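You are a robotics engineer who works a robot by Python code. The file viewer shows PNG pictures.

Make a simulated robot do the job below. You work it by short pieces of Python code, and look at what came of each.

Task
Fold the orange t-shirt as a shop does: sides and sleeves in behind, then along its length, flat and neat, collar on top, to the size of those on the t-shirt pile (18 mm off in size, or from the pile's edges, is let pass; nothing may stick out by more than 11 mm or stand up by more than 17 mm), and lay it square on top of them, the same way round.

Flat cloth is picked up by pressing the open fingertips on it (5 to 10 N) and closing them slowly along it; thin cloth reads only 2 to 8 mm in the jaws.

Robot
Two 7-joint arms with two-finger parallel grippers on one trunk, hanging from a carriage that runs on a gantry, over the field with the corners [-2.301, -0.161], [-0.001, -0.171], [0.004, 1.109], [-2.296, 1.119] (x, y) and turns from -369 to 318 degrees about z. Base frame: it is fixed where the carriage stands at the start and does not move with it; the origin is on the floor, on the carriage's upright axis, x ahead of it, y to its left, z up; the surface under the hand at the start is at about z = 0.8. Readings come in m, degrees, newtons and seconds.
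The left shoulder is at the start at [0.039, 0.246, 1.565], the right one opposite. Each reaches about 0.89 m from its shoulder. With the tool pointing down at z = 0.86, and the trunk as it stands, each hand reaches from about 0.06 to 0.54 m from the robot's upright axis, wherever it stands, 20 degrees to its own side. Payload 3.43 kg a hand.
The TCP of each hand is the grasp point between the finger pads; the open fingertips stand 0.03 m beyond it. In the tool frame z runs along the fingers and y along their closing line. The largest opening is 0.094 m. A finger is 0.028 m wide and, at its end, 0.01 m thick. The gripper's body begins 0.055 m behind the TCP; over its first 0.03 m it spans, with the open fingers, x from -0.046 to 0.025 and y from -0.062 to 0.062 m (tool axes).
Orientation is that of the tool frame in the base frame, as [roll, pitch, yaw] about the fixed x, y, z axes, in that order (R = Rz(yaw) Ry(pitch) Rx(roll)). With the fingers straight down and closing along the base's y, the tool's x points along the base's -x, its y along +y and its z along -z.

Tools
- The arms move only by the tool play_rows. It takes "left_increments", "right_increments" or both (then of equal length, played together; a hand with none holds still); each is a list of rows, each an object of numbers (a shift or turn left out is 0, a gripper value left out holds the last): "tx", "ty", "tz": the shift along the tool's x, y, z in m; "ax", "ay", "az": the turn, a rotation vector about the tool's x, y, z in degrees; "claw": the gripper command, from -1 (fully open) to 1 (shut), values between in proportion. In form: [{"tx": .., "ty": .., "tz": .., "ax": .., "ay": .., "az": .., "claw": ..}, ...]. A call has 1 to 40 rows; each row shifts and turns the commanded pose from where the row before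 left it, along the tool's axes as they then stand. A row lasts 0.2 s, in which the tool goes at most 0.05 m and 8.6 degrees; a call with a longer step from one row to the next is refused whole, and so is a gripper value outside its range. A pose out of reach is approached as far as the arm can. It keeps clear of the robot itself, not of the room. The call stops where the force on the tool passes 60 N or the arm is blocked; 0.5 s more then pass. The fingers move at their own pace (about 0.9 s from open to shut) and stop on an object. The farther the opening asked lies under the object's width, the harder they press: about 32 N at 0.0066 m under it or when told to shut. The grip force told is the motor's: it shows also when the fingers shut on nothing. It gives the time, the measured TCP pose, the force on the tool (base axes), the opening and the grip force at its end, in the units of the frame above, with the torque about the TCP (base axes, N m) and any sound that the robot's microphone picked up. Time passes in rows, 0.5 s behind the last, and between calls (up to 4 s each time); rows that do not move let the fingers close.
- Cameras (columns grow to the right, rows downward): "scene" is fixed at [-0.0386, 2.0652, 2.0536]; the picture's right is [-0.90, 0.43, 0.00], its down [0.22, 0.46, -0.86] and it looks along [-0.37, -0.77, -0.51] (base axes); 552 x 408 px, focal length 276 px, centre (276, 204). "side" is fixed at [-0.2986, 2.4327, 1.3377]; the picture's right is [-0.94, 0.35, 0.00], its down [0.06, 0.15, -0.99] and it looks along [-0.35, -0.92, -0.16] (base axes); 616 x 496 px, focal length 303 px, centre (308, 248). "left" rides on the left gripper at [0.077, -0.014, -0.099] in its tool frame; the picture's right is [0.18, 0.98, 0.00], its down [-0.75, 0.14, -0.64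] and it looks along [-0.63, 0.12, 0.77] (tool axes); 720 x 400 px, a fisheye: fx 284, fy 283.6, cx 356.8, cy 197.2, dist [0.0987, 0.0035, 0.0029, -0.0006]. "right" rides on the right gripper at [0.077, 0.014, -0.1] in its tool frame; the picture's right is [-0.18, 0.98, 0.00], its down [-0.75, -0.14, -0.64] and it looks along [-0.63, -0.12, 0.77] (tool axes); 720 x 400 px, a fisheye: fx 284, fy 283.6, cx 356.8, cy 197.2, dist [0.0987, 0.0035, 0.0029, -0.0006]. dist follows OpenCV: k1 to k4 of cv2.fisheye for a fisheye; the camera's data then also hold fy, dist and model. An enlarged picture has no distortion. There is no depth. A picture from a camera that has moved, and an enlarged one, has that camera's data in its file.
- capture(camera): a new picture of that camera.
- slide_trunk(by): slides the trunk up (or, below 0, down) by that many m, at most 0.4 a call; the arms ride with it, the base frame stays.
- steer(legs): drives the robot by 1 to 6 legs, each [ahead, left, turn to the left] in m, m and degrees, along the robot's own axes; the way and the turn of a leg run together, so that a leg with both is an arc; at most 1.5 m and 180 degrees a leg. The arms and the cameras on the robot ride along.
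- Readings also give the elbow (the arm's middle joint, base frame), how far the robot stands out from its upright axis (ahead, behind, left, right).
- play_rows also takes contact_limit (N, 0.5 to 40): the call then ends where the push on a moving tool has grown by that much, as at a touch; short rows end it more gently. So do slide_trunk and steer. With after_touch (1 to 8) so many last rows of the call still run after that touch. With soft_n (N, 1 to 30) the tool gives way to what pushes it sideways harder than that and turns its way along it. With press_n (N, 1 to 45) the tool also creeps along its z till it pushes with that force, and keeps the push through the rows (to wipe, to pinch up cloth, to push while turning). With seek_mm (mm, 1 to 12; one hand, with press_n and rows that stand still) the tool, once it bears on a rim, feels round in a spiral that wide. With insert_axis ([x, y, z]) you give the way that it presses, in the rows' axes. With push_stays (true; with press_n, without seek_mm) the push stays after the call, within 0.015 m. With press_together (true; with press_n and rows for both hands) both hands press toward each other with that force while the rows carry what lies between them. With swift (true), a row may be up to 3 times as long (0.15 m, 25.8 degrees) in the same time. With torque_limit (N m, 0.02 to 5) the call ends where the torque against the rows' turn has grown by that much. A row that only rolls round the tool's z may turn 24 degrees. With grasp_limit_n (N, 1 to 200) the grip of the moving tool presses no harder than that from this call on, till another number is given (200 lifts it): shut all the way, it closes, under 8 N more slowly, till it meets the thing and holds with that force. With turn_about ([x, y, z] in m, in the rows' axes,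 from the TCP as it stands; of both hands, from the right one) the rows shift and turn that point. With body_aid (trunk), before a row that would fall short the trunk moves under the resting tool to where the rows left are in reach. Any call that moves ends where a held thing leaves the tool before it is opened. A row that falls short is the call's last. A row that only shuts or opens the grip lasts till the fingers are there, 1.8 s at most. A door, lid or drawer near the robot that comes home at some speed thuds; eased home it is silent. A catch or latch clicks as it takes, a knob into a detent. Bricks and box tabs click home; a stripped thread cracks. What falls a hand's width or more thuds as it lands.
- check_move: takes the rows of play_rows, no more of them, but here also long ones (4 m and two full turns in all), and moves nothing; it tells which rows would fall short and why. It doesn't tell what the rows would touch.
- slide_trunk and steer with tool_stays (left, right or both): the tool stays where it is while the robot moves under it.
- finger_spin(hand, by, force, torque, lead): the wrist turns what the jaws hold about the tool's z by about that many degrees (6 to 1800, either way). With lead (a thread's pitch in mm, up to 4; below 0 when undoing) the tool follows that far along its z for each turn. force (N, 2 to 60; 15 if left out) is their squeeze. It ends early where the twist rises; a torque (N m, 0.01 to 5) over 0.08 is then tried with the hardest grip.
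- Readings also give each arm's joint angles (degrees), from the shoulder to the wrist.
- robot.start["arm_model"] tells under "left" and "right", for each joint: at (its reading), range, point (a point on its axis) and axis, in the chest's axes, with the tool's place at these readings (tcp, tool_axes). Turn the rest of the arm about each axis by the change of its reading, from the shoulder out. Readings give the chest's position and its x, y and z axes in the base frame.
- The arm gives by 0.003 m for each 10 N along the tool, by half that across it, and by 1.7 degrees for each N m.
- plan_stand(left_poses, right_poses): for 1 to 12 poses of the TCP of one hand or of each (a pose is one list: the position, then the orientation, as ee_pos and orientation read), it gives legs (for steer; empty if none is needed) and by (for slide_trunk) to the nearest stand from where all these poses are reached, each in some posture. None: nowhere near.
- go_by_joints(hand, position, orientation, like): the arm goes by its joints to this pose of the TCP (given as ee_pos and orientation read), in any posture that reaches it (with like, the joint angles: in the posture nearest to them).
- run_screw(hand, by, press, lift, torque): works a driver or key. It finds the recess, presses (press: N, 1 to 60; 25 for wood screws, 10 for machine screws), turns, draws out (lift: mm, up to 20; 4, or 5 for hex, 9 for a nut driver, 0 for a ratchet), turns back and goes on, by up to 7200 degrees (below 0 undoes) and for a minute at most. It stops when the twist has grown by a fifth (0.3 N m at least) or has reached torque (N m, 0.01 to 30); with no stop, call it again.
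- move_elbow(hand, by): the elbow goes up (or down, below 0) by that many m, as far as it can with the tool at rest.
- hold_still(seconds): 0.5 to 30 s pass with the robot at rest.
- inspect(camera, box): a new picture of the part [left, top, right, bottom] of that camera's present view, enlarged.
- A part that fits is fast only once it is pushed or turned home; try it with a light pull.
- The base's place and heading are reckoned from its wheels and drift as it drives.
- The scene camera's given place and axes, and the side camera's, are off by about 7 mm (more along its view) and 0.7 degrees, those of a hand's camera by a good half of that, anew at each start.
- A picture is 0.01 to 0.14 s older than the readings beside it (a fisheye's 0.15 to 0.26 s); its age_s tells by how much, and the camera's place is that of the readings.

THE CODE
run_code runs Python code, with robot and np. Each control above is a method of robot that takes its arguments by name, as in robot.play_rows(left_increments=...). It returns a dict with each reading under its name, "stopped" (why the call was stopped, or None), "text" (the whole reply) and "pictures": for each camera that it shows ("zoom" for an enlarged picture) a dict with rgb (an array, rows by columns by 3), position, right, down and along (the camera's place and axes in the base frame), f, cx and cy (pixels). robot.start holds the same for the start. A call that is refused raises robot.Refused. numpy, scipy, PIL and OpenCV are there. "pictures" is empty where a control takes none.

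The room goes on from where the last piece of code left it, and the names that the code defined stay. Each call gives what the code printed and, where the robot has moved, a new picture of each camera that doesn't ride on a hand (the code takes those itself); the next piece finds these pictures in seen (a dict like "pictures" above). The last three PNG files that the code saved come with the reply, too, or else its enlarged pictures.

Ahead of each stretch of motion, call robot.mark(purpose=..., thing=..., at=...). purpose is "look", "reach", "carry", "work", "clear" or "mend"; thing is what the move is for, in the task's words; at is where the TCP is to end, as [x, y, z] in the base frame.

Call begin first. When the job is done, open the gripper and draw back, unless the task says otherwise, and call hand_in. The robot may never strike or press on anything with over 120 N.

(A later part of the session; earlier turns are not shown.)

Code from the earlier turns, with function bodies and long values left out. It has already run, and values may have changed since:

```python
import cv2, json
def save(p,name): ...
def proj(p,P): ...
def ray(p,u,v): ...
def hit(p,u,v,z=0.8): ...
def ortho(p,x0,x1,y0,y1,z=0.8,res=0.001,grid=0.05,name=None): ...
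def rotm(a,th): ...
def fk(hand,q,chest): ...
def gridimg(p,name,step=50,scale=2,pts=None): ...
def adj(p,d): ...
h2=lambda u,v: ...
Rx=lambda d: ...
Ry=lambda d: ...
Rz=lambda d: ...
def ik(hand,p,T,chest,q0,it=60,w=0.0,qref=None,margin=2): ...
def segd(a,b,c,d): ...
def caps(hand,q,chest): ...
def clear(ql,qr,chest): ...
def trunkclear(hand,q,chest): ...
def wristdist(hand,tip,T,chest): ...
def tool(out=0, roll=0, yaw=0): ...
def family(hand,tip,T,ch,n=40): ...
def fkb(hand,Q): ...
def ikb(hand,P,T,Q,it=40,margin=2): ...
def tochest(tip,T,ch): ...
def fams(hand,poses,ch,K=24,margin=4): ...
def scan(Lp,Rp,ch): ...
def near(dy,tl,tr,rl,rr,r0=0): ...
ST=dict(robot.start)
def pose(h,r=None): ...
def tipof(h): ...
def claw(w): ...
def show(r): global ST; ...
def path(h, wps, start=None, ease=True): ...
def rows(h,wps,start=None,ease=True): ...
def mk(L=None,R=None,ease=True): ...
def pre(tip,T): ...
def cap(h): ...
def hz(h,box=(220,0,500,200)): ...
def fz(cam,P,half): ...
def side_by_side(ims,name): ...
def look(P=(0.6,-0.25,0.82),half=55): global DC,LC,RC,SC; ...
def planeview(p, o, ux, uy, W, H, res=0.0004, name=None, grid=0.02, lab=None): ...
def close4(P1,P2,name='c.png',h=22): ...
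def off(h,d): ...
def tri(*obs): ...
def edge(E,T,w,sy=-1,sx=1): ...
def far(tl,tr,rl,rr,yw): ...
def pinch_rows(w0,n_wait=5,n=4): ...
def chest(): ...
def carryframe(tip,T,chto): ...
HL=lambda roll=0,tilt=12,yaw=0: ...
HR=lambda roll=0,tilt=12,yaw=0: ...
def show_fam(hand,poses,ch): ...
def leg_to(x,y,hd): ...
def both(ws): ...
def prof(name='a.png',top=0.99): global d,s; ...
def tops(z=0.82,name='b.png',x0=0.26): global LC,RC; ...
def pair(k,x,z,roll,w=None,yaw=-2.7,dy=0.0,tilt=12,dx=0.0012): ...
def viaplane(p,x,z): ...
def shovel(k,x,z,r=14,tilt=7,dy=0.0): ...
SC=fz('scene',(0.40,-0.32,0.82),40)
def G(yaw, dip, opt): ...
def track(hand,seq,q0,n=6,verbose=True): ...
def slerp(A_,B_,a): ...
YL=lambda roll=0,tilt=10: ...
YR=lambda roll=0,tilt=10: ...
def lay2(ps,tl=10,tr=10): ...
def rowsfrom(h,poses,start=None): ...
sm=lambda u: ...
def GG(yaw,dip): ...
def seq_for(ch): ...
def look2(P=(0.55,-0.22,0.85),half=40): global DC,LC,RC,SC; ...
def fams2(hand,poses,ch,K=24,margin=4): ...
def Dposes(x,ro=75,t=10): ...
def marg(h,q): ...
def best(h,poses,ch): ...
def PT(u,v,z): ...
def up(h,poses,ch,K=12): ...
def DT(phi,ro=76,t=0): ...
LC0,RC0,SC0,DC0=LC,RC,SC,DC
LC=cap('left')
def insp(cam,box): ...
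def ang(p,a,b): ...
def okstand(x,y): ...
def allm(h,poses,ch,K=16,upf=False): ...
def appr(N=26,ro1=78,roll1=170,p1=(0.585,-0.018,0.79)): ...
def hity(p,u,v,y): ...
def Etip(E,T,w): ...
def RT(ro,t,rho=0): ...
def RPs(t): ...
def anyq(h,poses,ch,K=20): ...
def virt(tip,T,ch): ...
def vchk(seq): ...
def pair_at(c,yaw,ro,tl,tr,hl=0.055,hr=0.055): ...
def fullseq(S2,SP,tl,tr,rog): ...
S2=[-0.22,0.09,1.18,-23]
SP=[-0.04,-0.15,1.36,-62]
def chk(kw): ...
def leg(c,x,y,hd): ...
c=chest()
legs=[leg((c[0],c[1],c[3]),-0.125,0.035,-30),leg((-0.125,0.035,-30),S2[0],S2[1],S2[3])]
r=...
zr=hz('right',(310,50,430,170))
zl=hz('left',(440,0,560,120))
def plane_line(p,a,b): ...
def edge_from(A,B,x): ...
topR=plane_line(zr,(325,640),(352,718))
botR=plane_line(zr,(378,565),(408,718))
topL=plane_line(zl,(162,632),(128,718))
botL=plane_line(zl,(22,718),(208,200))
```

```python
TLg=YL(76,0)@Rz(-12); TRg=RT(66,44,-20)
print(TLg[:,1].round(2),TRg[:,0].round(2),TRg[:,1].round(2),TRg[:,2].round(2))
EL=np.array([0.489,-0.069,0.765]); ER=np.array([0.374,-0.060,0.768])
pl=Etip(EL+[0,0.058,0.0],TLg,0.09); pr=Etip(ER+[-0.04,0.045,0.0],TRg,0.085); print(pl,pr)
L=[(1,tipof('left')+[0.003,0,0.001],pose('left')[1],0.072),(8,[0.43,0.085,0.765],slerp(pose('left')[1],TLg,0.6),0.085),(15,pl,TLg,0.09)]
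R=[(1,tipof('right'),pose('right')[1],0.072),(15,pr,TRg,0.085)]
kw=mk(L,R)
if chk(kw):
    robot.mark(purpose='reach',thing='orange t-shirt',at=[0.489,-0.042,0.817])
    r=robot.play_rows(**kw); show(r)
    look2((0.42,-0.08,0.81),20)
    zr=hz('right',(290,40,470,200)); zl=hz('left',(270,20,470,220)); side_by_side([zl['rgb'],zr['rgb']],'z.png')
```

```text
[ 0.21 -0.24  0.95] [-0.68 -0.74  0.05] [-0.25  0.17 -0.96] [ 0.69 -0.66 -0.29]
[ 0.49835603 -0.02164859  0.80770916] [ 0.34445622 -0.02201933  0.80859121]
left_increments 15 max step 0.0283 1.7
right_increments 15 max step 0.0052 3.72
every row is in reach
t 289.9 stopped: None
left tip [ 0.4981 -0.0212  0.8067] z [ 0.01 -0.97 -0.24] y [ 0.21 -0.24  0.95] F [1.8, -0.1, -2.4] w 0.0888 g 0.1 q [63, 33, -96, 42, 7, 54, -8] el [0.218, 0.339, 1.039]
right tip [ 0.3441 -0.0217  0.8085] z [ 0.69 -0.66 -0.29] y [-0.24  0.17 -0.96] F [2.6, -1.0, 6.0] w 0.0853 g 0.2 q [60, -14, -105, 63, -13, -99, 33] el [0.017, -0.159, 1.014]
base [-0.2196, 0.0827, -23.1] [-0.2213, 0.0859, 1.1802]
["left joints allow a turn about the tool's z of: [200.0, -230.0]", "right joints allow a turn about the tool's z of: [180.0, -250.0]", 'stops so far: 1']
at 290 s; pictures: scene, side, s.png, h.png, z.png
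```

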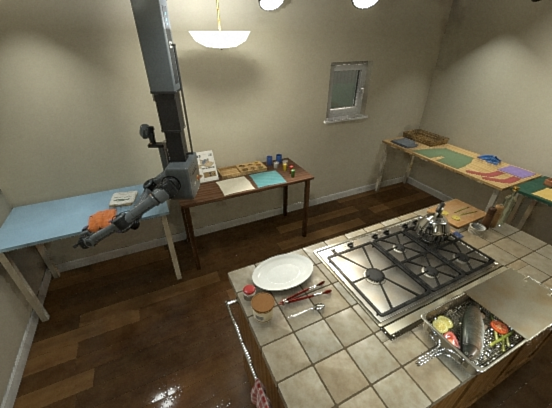

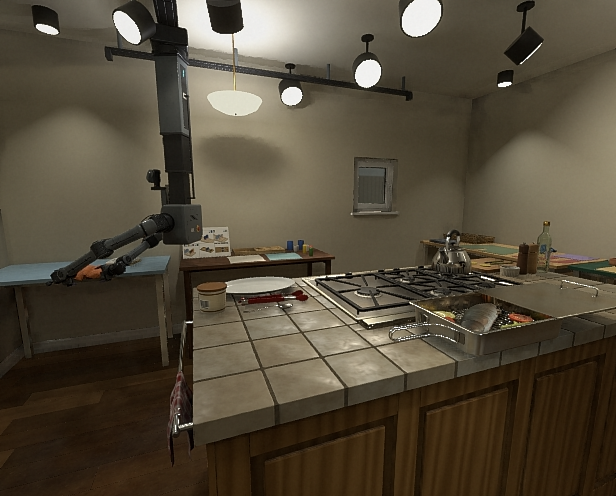

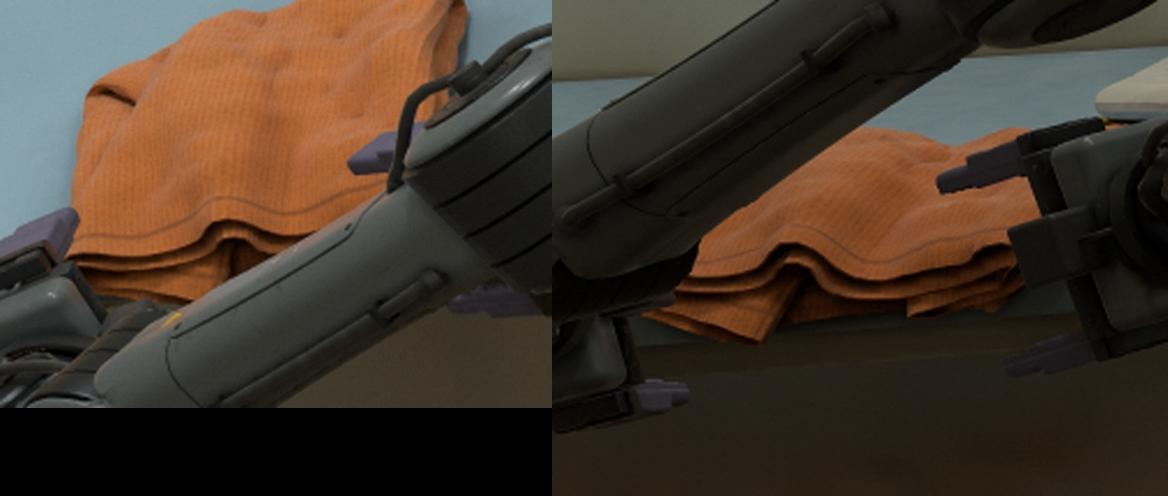

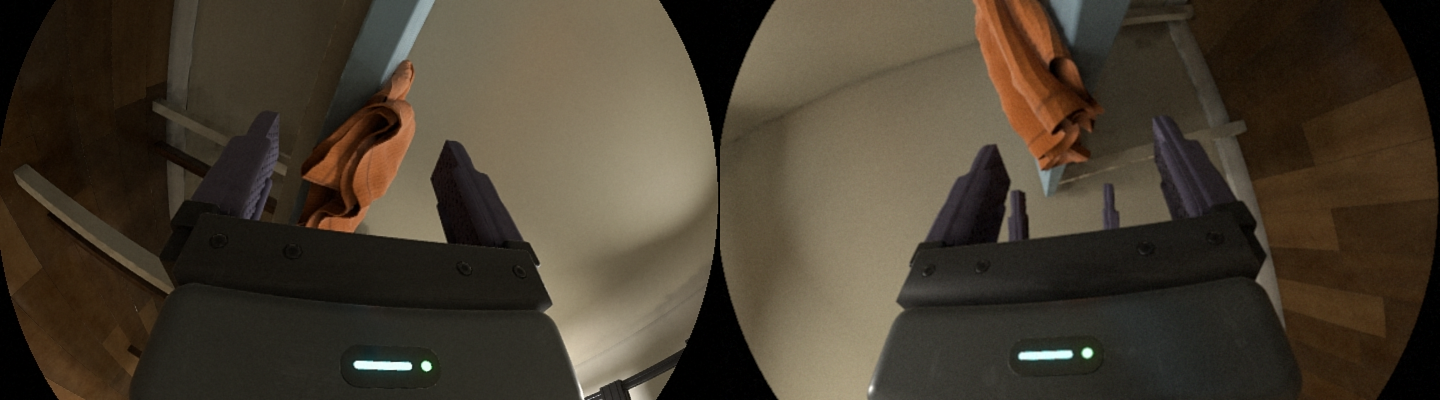

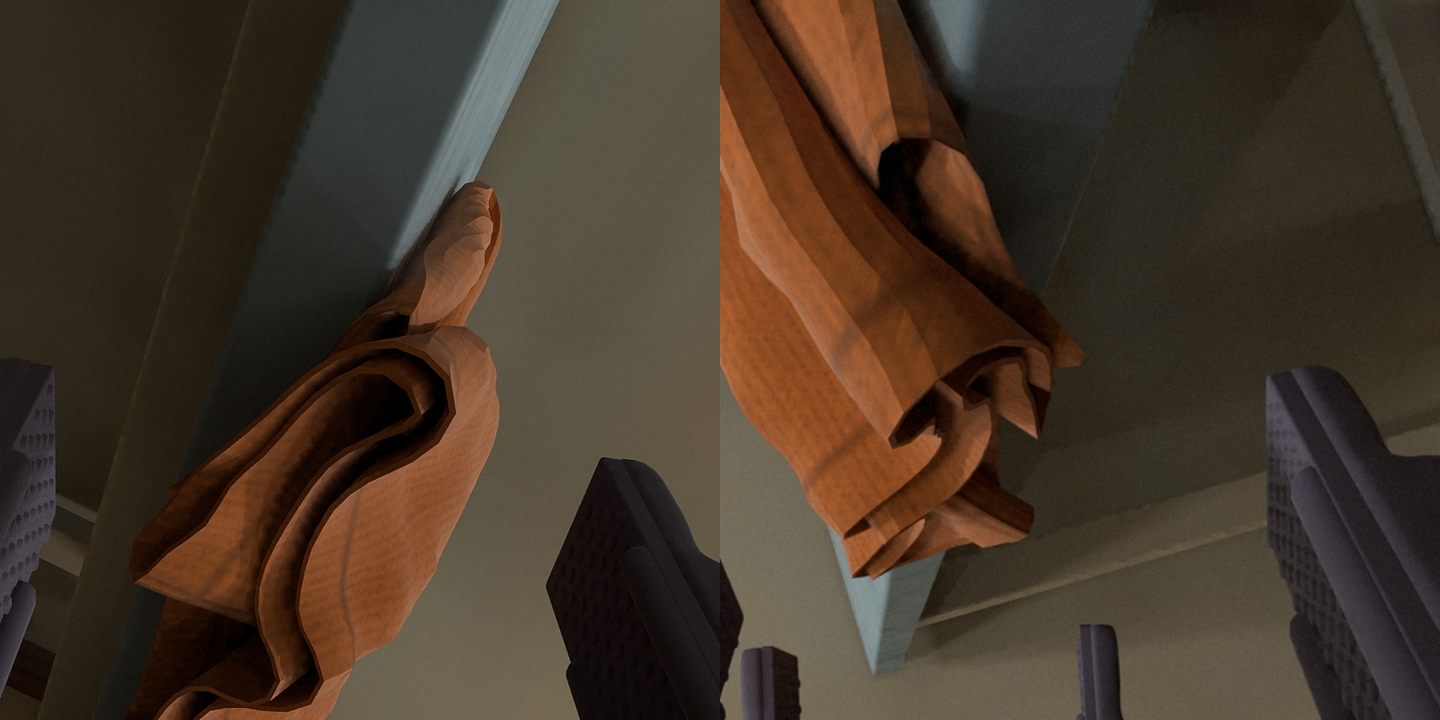

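```python
botR=plane_line(zr,(430,5),(325,318)); botL=plane_line(zl,(349,2),(232,345))
topR=plane_line(zr,(262,5),(240,75)); topR2=plane_line(zr,(168,575),(156,670)); topL=plane_line(zl,(517,3),(398,250))
print('bottom',edge_from(botR,botL,0.36),edge_from(botR,botL,0.49))
print('top',edge_from(topR2,topL,0.36),edge_from(topR2,topL,0.49))
print('-x neck',tri((zr,362,358),(SC0,427,266)), proj(zr,np.array([0.3572,-0.0456,0.7831])))
print('+x seam',tri((zr,312,535),(zl,136,582)))
print('+x crease',tri((zr,137,577),(zl,452,385)))
for n,p in (('L',zl),('R',zr)): print(n,p['position'])
```

```text
bottom [ 0.36   -0.0613  0.7815] [ 0.49   -0.0588  0.7793]
top [ 0.36   -0.0839  0.7956] [ 0.49   -0.0766  0.7991]
-x neck (array([ 0.3526, -0.0447,  0.7841]), [[0.4, -0.0], [-1.0, -2.3]]) [360.65828438 362.50795501]
+x seam (array([ 0.4546, -0.0384,  0.7791]), [[-7.1, -0.0], [-8.7, -1.3]])
+x crease (array([ 0.5174, -0.0519,  0.8205]), [[0.4, -0.2], [0.8, 0.3]])
L [0.5699 0.1115 0.8096]
R [0.1979 0.0087 0.8366]
at 290 s; pictures: none, as the robot has not moved
```

```python
for z in (0.765,0.77,0.775): print(z,'R',hit(zr,430,5,z).round(3),hit(zr,325,318,z).round(3),hit(zr,183,670,z).round(3),hit(zr,222,560,z).round(3),'L',hit(zl,349,2,z).round(3),hit(zl,232,345,z).round(3))
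print('top R',hit(zr,262,5,0.8).round(3),hit(zr,240,75,0.8).round(3),hit(zr,168,575,0.8).round(3))
im=zr['rgb'].copy()
for yy,col in ((-0.065,(255,0,0)),(-0.073,(0,255,0)),(-0.081,(0,0,255))):
    for zz in (0.8,0.77):
        P=np.array([[x,yy,zz] for x in np.arange(0.24,1.1,0.01)]); uv=proj(zr,P)
        for u,v in uv: cv2.circle(im,(int(u),int(v)),2,col,-1)
im2=zl['rgb'].copy()
for yy,col in ((-0.065,(255,0,0)),(-0.073,(0,255,0)),(-0.081,(0,0,255))):
    for zz in (0.8,0.77):
        P=np.array([[x,yy,zz] for x in np.arange(0.3,0.65,0.005)]); uv=proj(zl,P)
        for u,v in uv: cv2.circle(im2,(int(u),int(v)),2,col,-1)
side_by_side([im2,im],'z.png')
```

```text
0.765 R [ 0.332 -0.086  0.765] [ 0.426 -0.082  0.765] [ 1.279 -0.087  0.765] [ 0.725 -0.088  0.765] L [ 0.558 -0.128  0.765] [ 0.471 -0.137  0.765]
0.77 R [ 0.322 -0.079  0.77 ] [ 0.41  -0.075  0.77 ] [ 1.204 -0.08   0.77 ] [ 0.688 -0.081  0.77 ] L [ 0.559 -0.101  0.77 ] [ 0.482 -0.109  0.77 ]
0.775 R [ 0.313 -0.072  0.775] [ 0.394 -0.069  0.775] [ 1.128 -0.073  0.775] [ 0.651 -0.074  0.775] L [ 0.56  -0.074  0.775] [ 0.494 -0.082  0.775]
top R [ 0.301 -0.068  0.8  ] [ 0.317 -0.071  0.8  ] [ 0.656 -0.075  0.8  ]
at 290 s; pictures: z.png
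```

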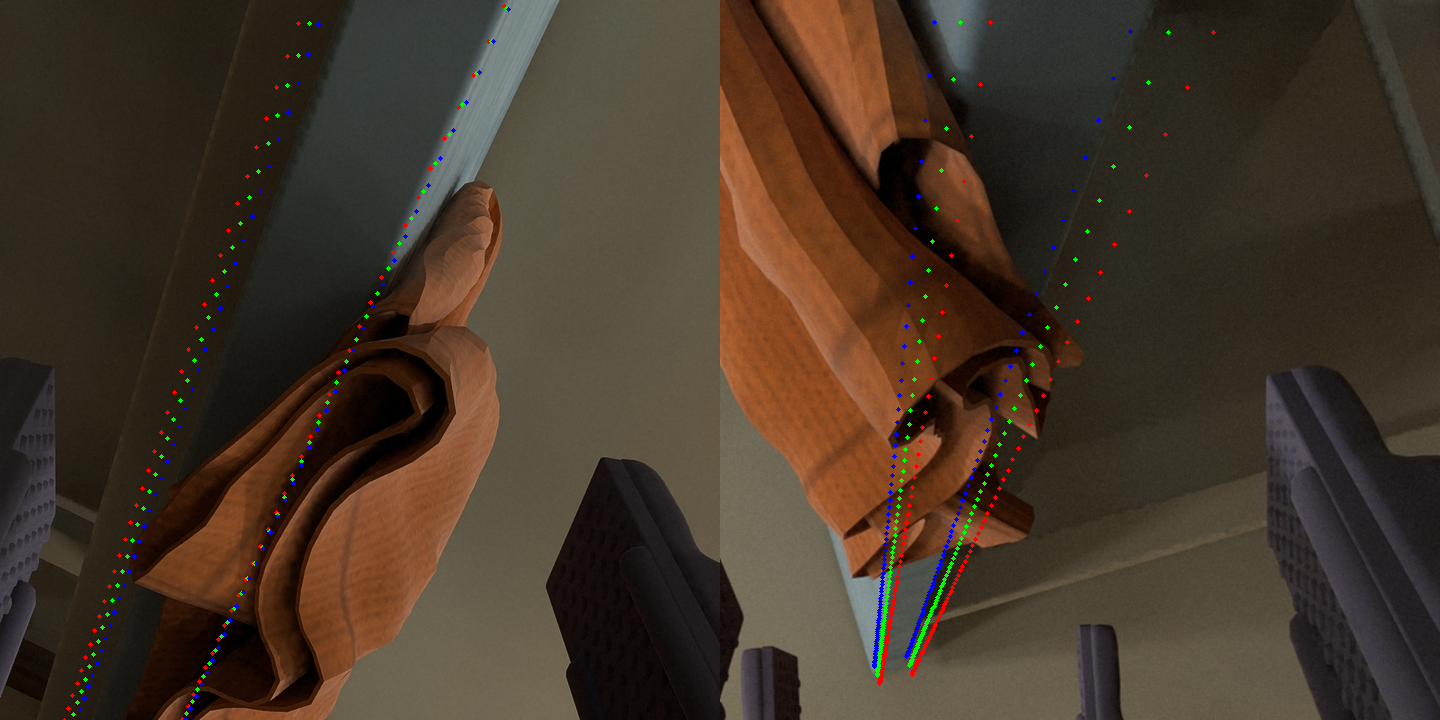

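```python
EL=np.array([0.487,-0.068,0.765]); ER=np.array([0.372,-0.0585,0.768])
def scoop(E,T,w0):
    return [(6,Etip(E+[0,0.002,-0.001],T,w0),T,w0),(7,Etip(E+[0,0,0.003],T,w0),T,w0),(10,Etip([E[0],E[1]+0.003,0.789],T,0.062),T,0.058),(13,Etip([E[0],E[1]+0.001,0.801],T,0.04),T,0.036),(17,Etip([E[0],E[1]-0.0005,0.8015],T,0.018),T,0.018)]
kw=mk(scoop(EL,TLg,0.089),scoop(ER,TRg,0.085))
for k in kw: kw[k]+=[{'claw':1.0},{'claw':1.0}]
if chk(kw):
    r=robot.play_rows(**kw); show(r)
    look2((0.42,-0.10,0.81),20)
    zr=hz('right',(270,20,470,200)); zl=hz('left',(270,20,470,200)); side_by_side([zl['rgb'],zr['rgb']],'z.png')
```

```text
left_increments 19 max step 0.0129 0.09
right_increments 19 max step 0.0134 0.04
every row is in reach
t 299.3 stopped: None
left tip [ 0.4891 -0.0709  0.8101] z [-0.   -0.97 -0.24] y [ 0.21 -0.23  0.95] F [2.0, -0.5, -0.5] w 0.008 g 4.1 q [63, 28, -96, 41, 5, 51, -9] el [0.2191, 0.31, 1.036]
right tip [ 0.3739 -0.0606  0.8095] z [ 0.7  -0.65 -0.29] y [-0.25  0.17 -0.95] F [4.3, 1.1, 3.4] w 0.008 g 21.7 q [63, -12, -105, 61, -13, -93, 32] el [0.021, -0.178, 1.024]
base [-0.2196, 0.0827, -23.1] [-0.2212, 0.0858, 1.1802]
["left joints allow a turn about the tool's z of: [200.0, -230.0]", "right joints allow a turn about the tool's z of: [190.0, -250.0]", 'stops so far: 1']
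at 299 s; pictures: scene, side, s.png, h.png, z.png
```

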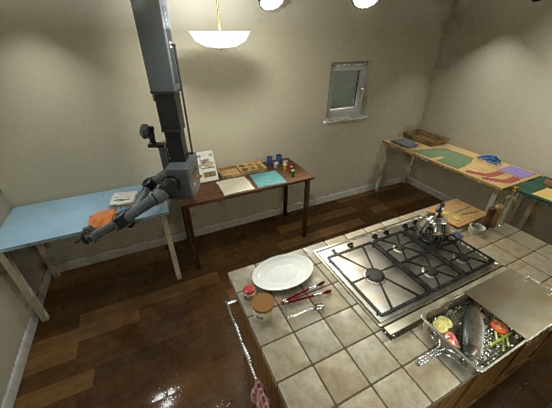

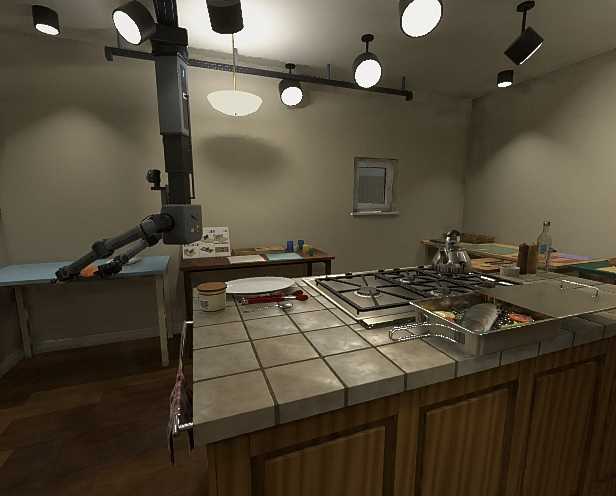

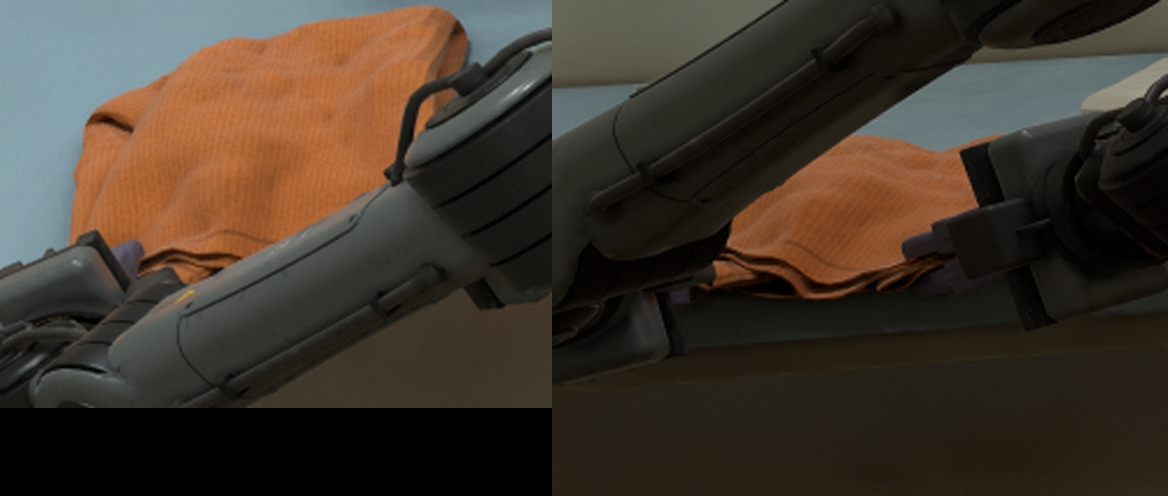

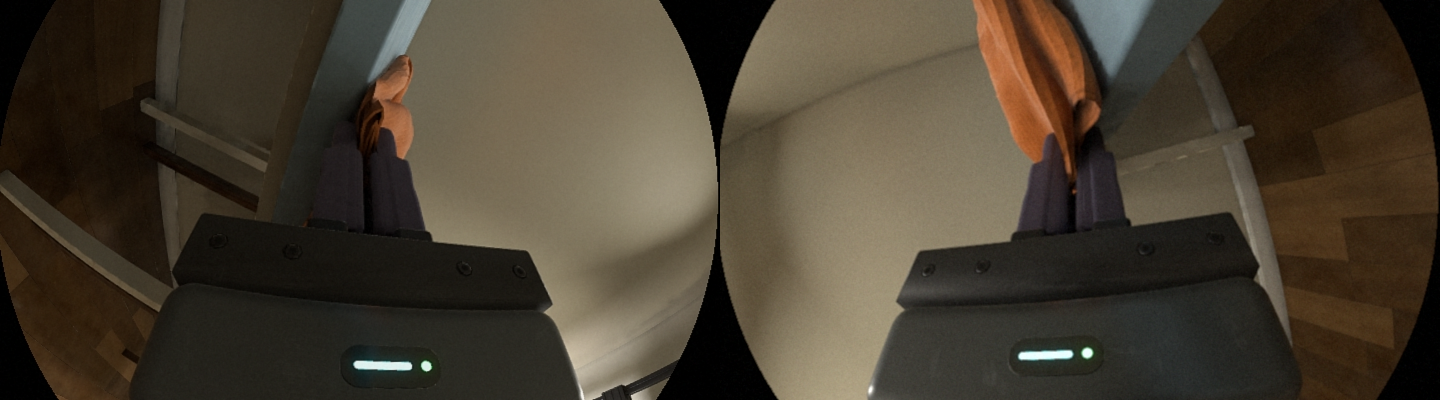

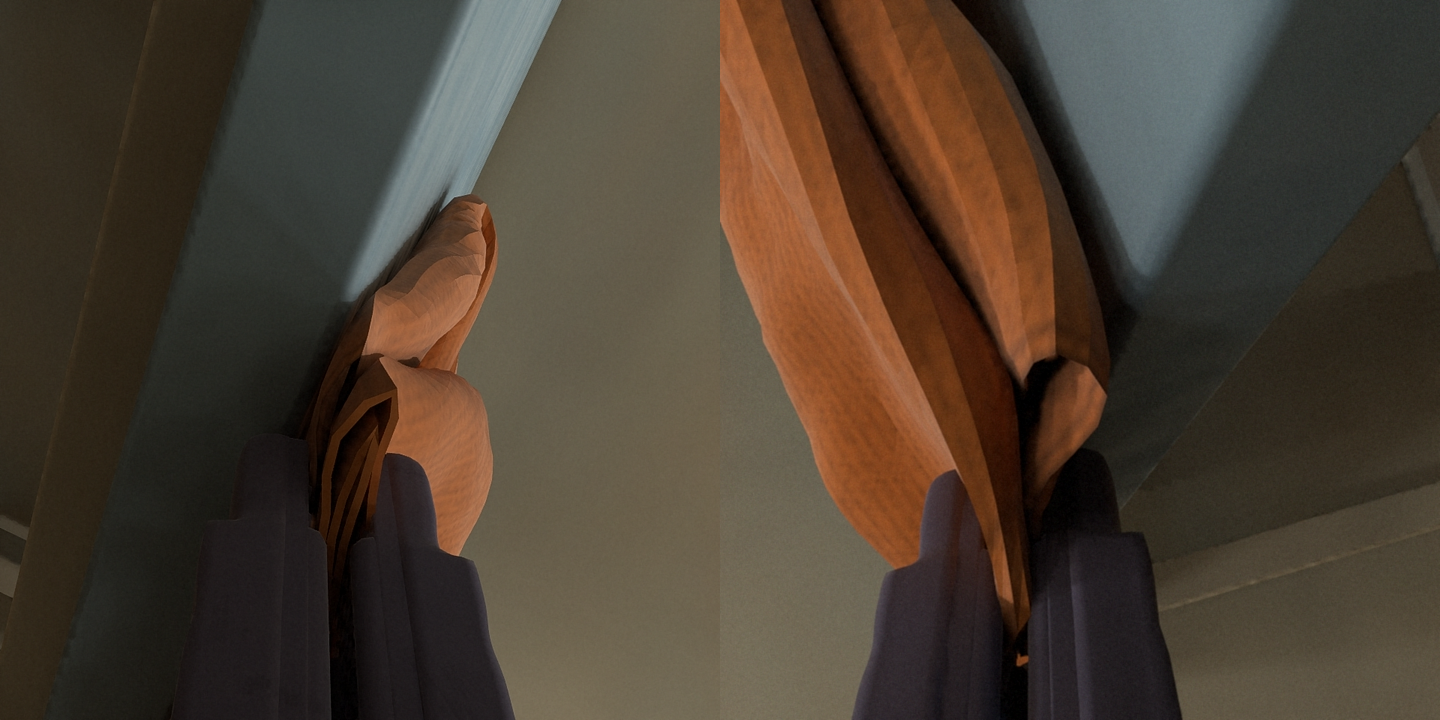

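```python
r=robot.hold_still(seconds=0.5); show(r)
UL,UR=0.0685,-0.0465
def grips(A,yaw,ro,ro_r=None):
    ro_r=ro if ro_r is None else ro_r
    R_=Rz(yaw); ex=R_@np.array([1.,0,0]); a=np.radians(ro_r); d=R_@np.array([0,-np.sin(a),-np.cos(a)]); A=np.array(A,float)
    return A+UL*ex,R_@YL(ro,0),A+UR*ex-0.010*d,R_@YR(ro_r,44)
g0=grips([0.4205,-0.071,0.81],0,76,66); print(g0[0],g0[2])
g1=grips([0.4205,-0.082,0.895],0,52,46)
kw=mk([(11,g1[0],g1[1],None)],[(11,g1[2],g1[3],None)])
if chk(kw) and min(ST['left_grip_force'],ST['right_grip_force'])>15:
    robot.mark(purpose='carry',thing='orange t-shirt',at=[0.489,-0.058,1.093])
    r=robot.play_rows(**kw); show(r)
    if not r['stopped']:
        r=robot.slide_trunk(by=SP[2]-chest()[2]); show(r)
        r=robot.hold_still(seconds=0.5)
    look2((0.42,-0.09,0.97),26)
```

```text
t 299.8 stopped: None
left tip [ 0.4891 -0.0709  0.8101] z [-0.   -0.97 -0.24] y [ 0.21 -0.23  0.95] F [1.9, -0.5, -0.3] w 0.0078 g 4.4 q [63, 28, -96, 41, 5, 51, -9] el [0.2191, 0.31, 1.036]
right tip [ 0.3739 -0.0606  0.8095] z [ 0.7  -0.65 -0.29] y [-0.25  0.17 -0.95] F [3.9, 1.2, 3.4] w 0.008 g 22.5 q [63, -12, -105, 61, -13, -93, 32] el [0.021, -0.178, 1.024]
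base [-0.2196, 0.0827, -23.1] [-0.2212, 0.0858, 1.1802]
['stops so far: 1']
[ 0.489 -0.071  0.81 ] [ 0.374      -0.06186455  0.81406737]
left_increments 11 max step 0.0133 3.68
right_increments 11 max step 0.0137 4.99
every row is in reach
at 300 s; pictures: scene, side
```

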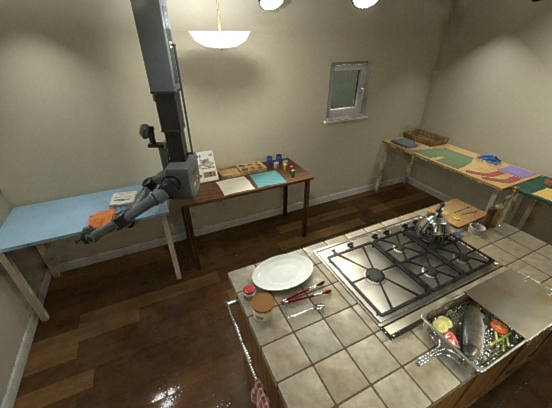

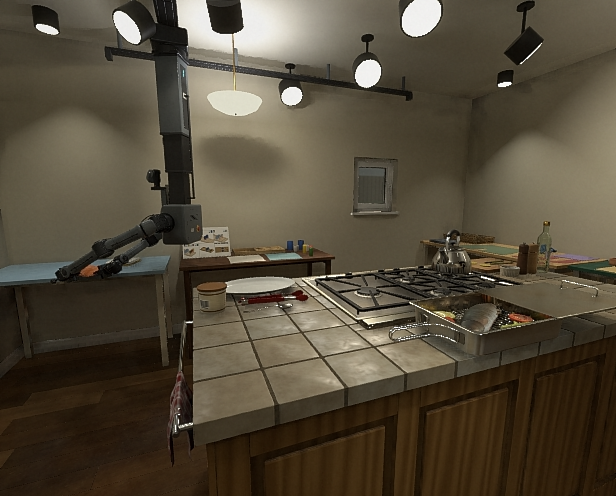

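```python
for k in kw:
    for row in kw[k]: row['claw']=1.0
robot.mark(purpose='carry',thing='orange t-shirt',at=[0.489,-0.058,1.093])
r=robot.play_rows(**kw); show(r)
look2((0.42,-0.12,0.86),22)
zr=hz('right',(270,20,470,200)); zl=hz('left',(270,20,470,200)); side_by_side([zl['rgb'],zr['rgb']],'z.png')
```

```text
t 302.6 stopped: None
left tip [ 0.4891 -0.0823  0.8947] z [-0.   -0.79 -0.62] y [-0.   -0.62  0.79] F [0.3, 0.3, -1.0] w 0.0078 g 3.7 q [92, 31, -118, 62, -14, 35, -10] el [0.251, 0.318, 1.178]
right tip [ 0.3738 -0.0748  0.9024] z [ 0.69 -0.52 -0.5 ] y [-0.    0.69 -0.73] F [2.5, -1.0, 1.2] w 0.008 g 21.9 q [61, 1, -83, 83, -5, -95, 38] el [0.004, -0.249, 1.018]
base [-0.2196, 0.0827, -23.1] [-0.2213, 0.0858, 1.1809]
["left joints allow a turn about the tool's z of: [180.0, -250.0]", "right joints allow a turn about the tool's z of: [210.0, -280.0]", 'stops so far: 1']
at 304 s; pictures: scene, side, s.png, h.png, z.png
```

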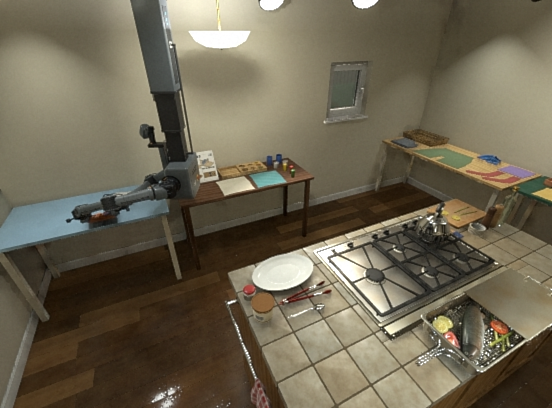

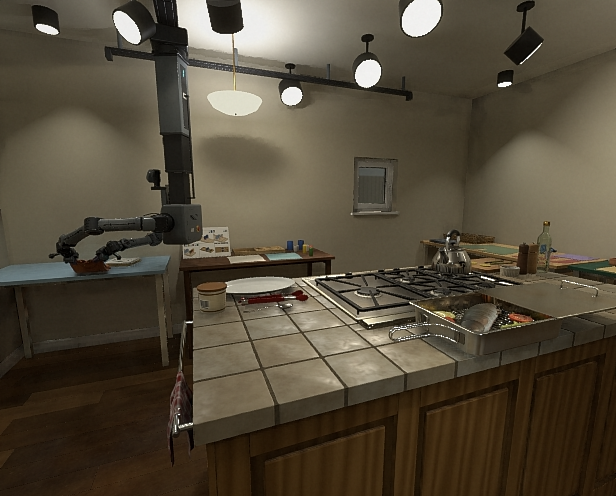

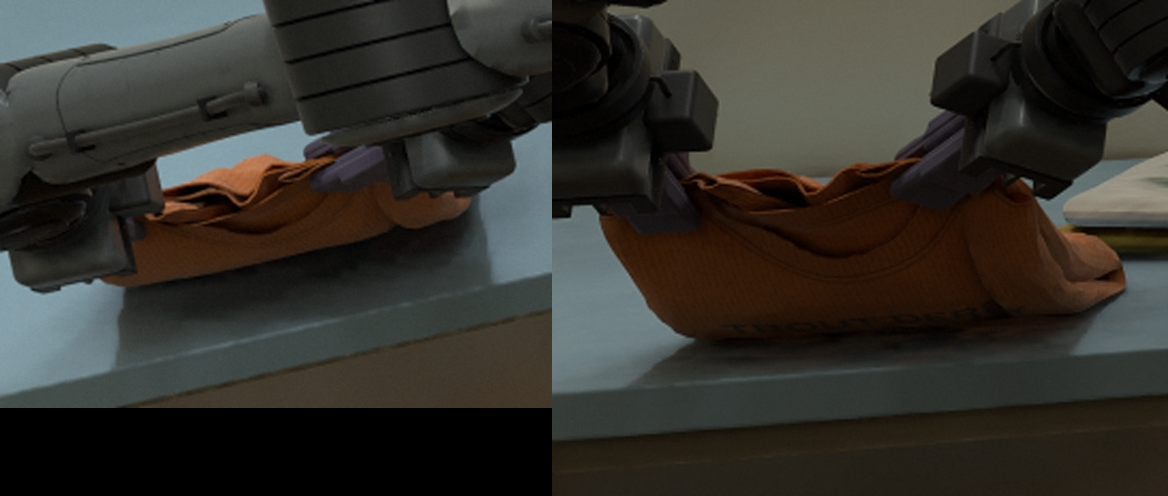

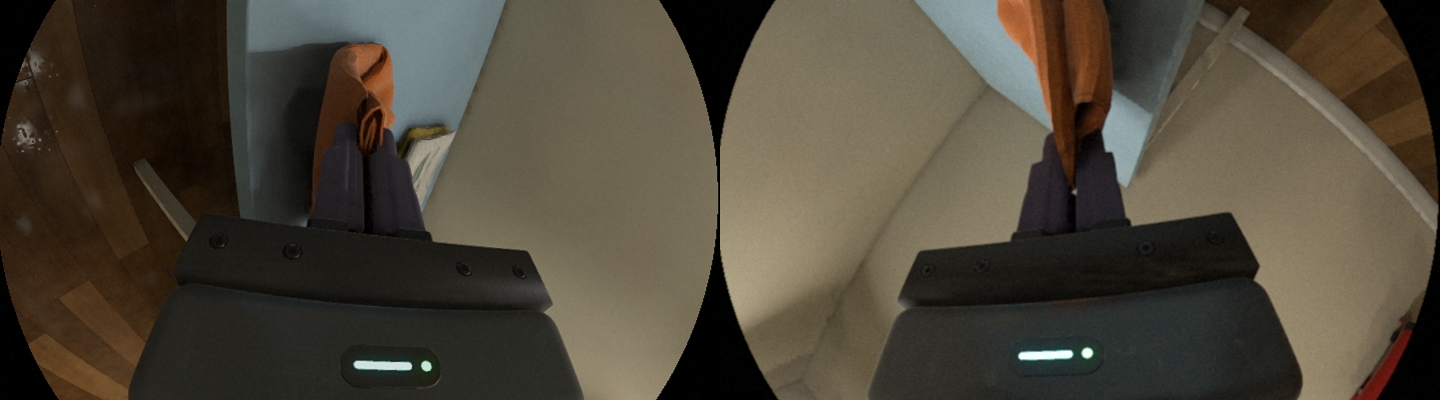

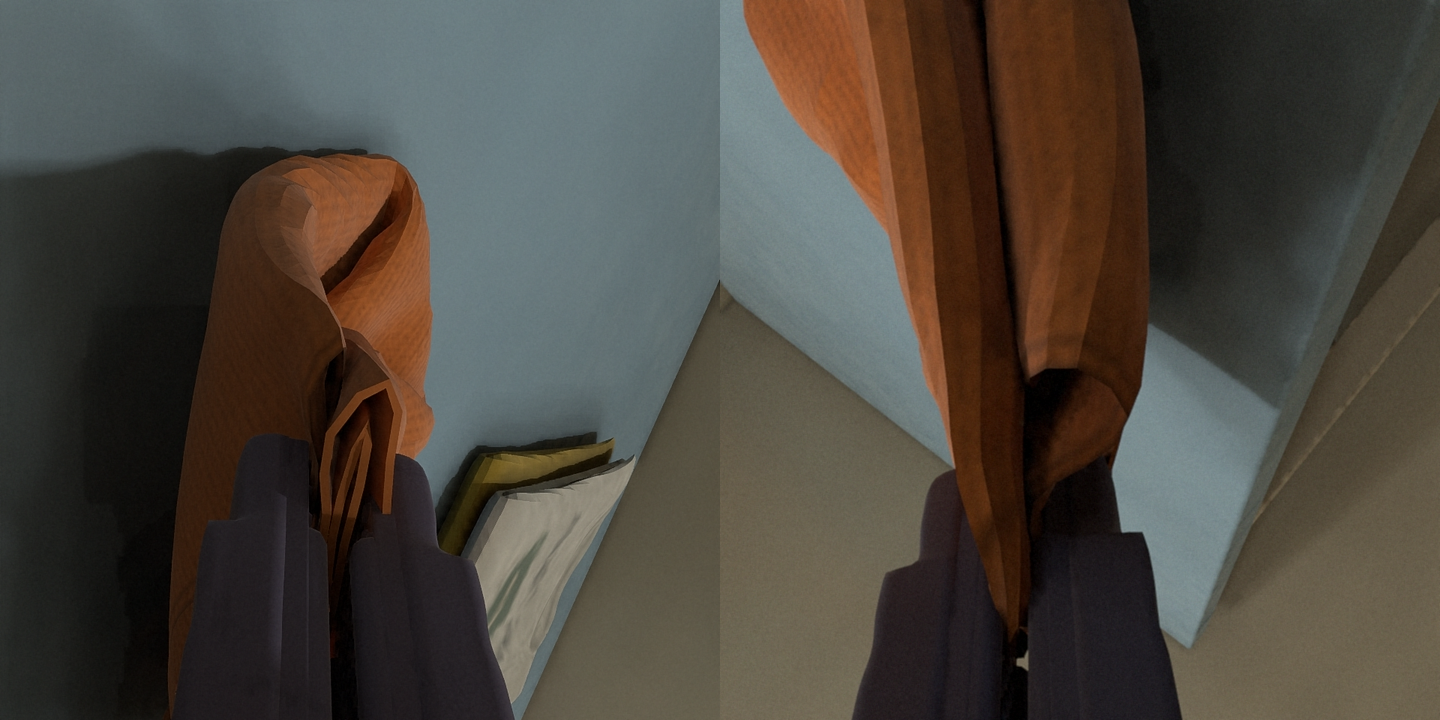

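```python
ZLa=zl
r=robot.play_rows(left_increments=[{'claw':1.0},{'claw':1.0}],grasp_limit_n=20); show(r)
zl=hz('left',(270,20,470,200)); side_by_side([ZLa['rgb'],zl['rgb']],'z.png')
```

```text
t 305.9 stopped: None
left tip [ 0.4889 -0.0824  0.8945] z [-0.   -0.79 -0.62] y [-0.   -0.62  0.79] F [0.2, 0.2, -1.0] w 0.0067 g 19.4 q [92, 31, -118, 62, -14, 36, -10] el [0.251, 0.318, 1.177]
right tip [ 0.3739 -0.0748  0.9023] z [ 0.69 -0.52 -0.5 ] y [ 0.    0.69 -0.73] F [2.5, -1.4, 1.1] w 0.008 g 22.2 q [61, 1, -83, 83, -5, -95, 38] el [0.004, -0.249, 1.018]
base [-0.2196, 0.0827, -23.1] [-0.2213, 0.0859, 1.1809]
["left joints allow a turn about the tool's z of: [180.0, -250.0]", 'stops so far: 1']
at 306 s; pictures: scene, side, z.png
```

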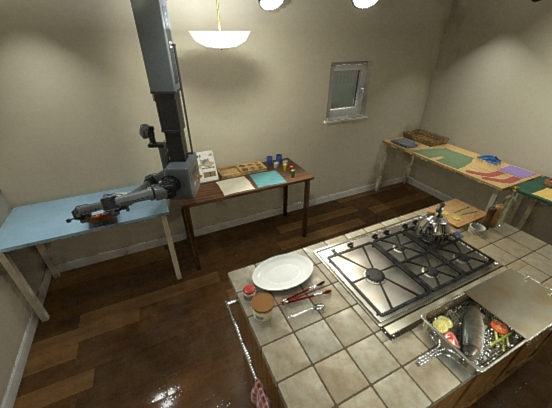

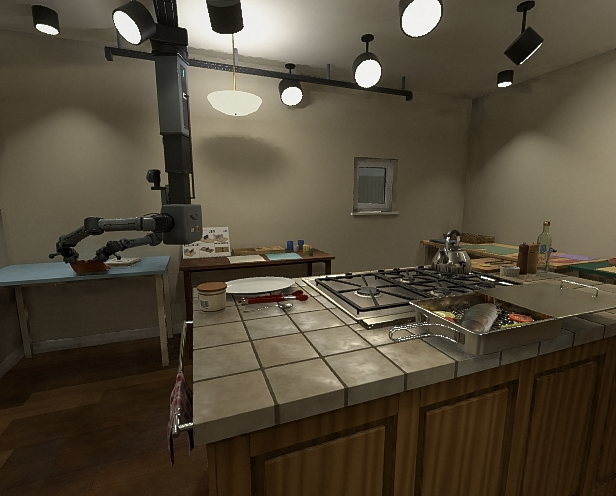

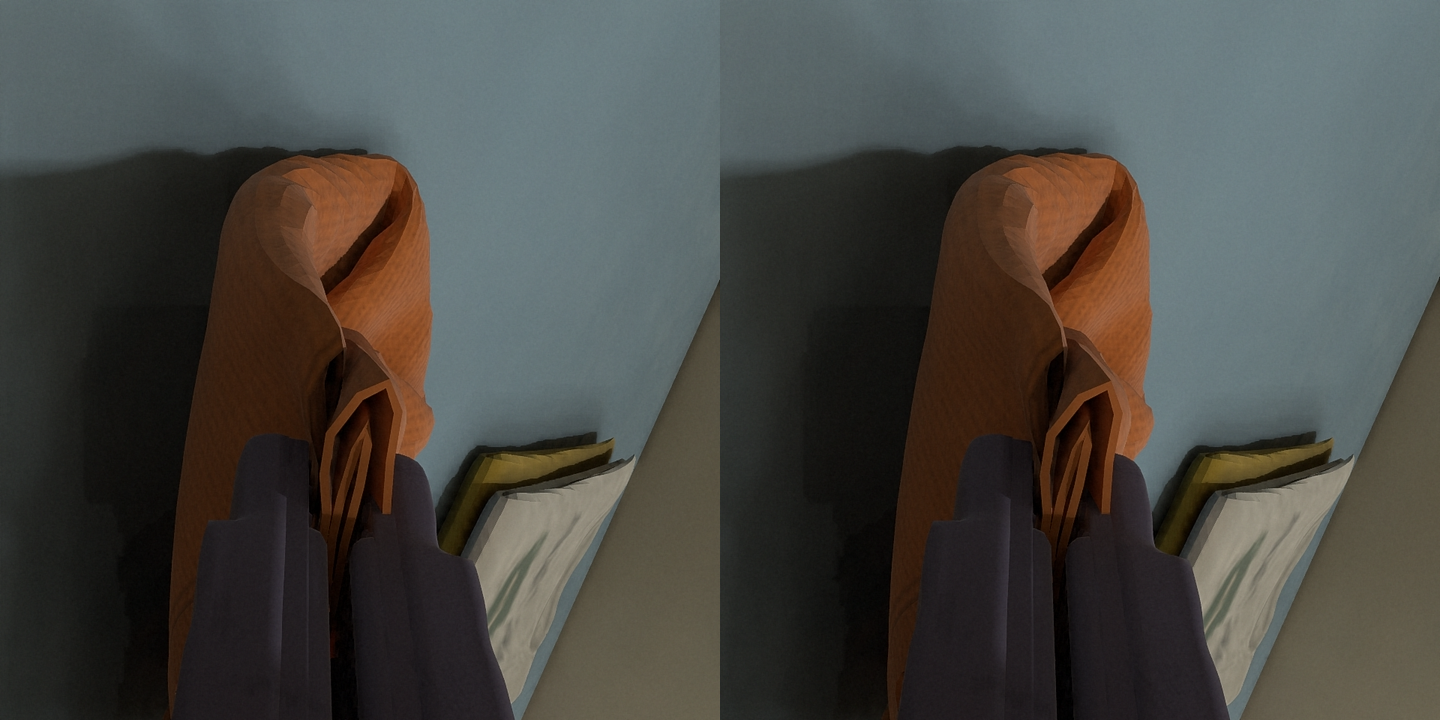

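```python
r=robot.slide_trunk(by=SP[2]-chest()[2]); show(r)
r=robot.hold_still(seconds=0.5)
look2((0.42,-0.09,0.97),26)
```

```text
t 310.1 stopped: None
left tip [ 0.4887 -0.0826  1.0734] z [-0.   -0.79 -0.62] y [-0.   -0.62  0.79] F [0.5, -0.4, -1.7] w 0.0067 g 19.5 q [93, 31, -120, 62, -12, 36, -9] el [0.251, 0.318, 1.358]
right tip [ 0.3738 -0.0747  1.0802] z [ 0.69 -0.52 -0.5 ] y [-0.    0.69 -0.73] F [4.1, 1.7, 2.7] w 0.008 g 21.5 q [60, 1, -82, 83, -9, -95, 41] el [0.004, -0.248, 1.195]
base [-0.2197, 0.0827, -23.1] [-0.2214, 0.0859, 1.3586]
['stops so far: 1']
at 311 s; pictures: scene, side, s.png, h.png
```

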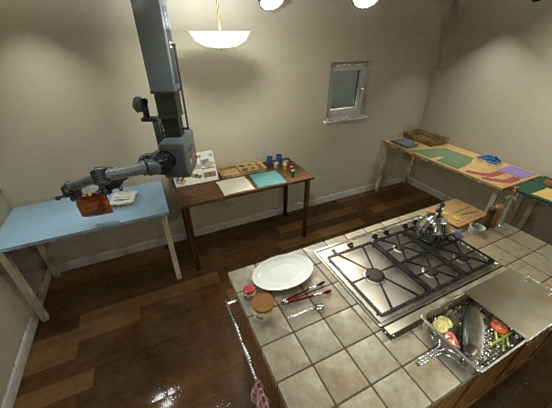

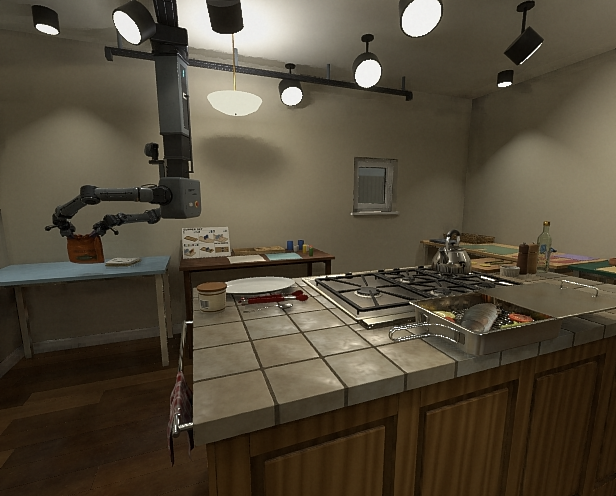

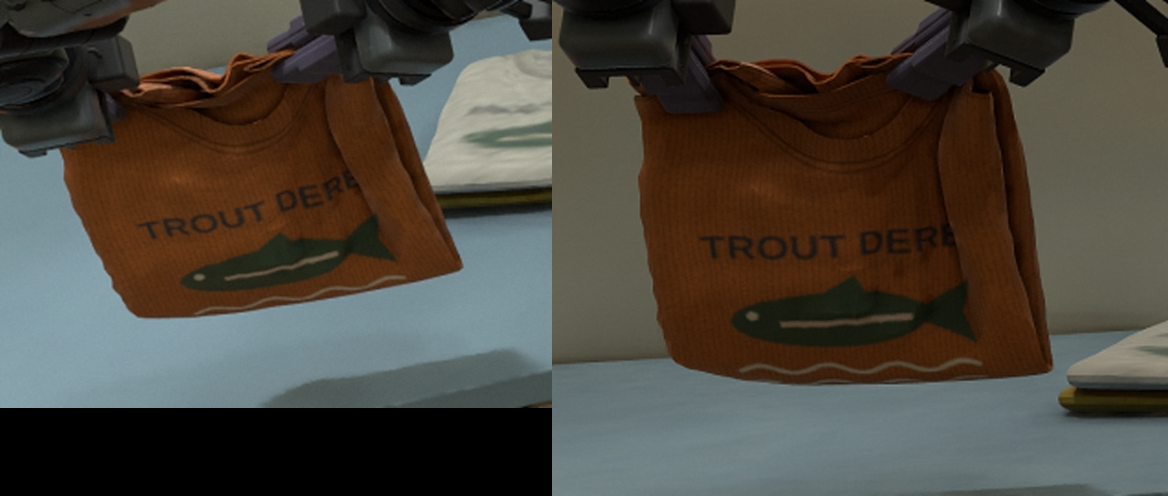

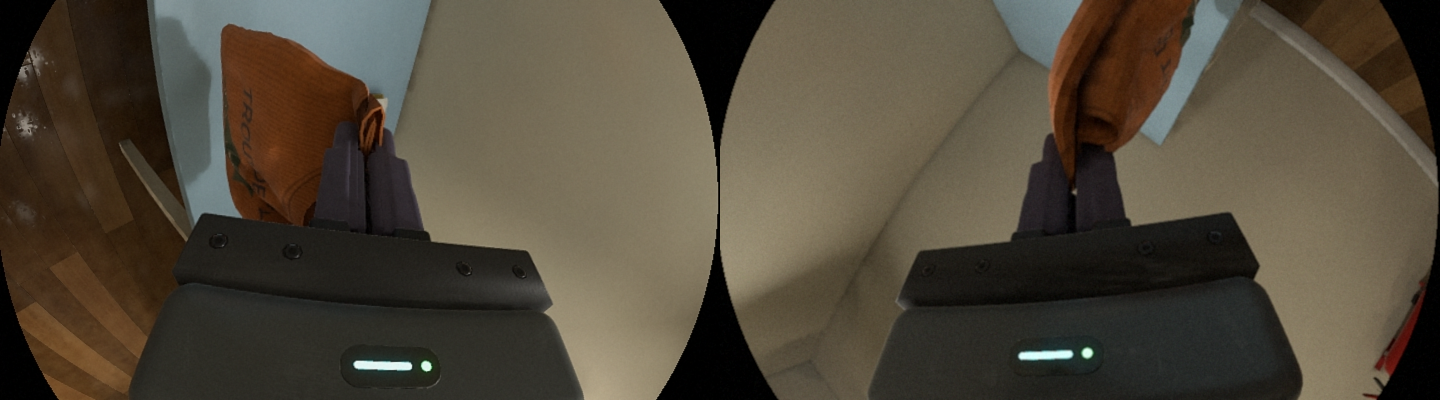

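```python
print('bottom +x',tri((SC,134,316),(DC,124,364),(LC,226,24)))
print('bottom -x',tri((SC,462,268),(DC,500,369)))
print('top +x',tri((SC,62,150),(DC,84,97)))
print('-x shoulder',tri((SC,374,78),(DC,440,95)))
planeview(DC,(0.56,-0.115,1.12),(-1,0,0),(0,0,-1),0.28,0.29,res=0.0004,name='p.png',grid=0.02)
zl=hz('left',(200,0,420,230)); zr=hz('right',(300,0,500,200)); side_by_side([zl['rgb'],zr['rgb']],'z.png')
```

```text
bottom +x (array([ 0.5251, -0.1101,  0.8978]), [[4.4, -5.3], [7.4, -2.0], [-0.2, -0.4]])
bottom -x (array([ 0.3254, -0.1082,  0.8789]), [[0.5, -0.5], [-0.9, 0.2]])
top +x (array([ 0.5003, -0.008 ,  1.0795]), [[1.8, -1.0], [-2.7, 0.5]])
-x shoulder (array([ 0.3267, -0.0502,  1.0686]), [[-0.5, 0.1], [0.6, -0.2]])
at 312 s; pictures: p.png, z.png
```

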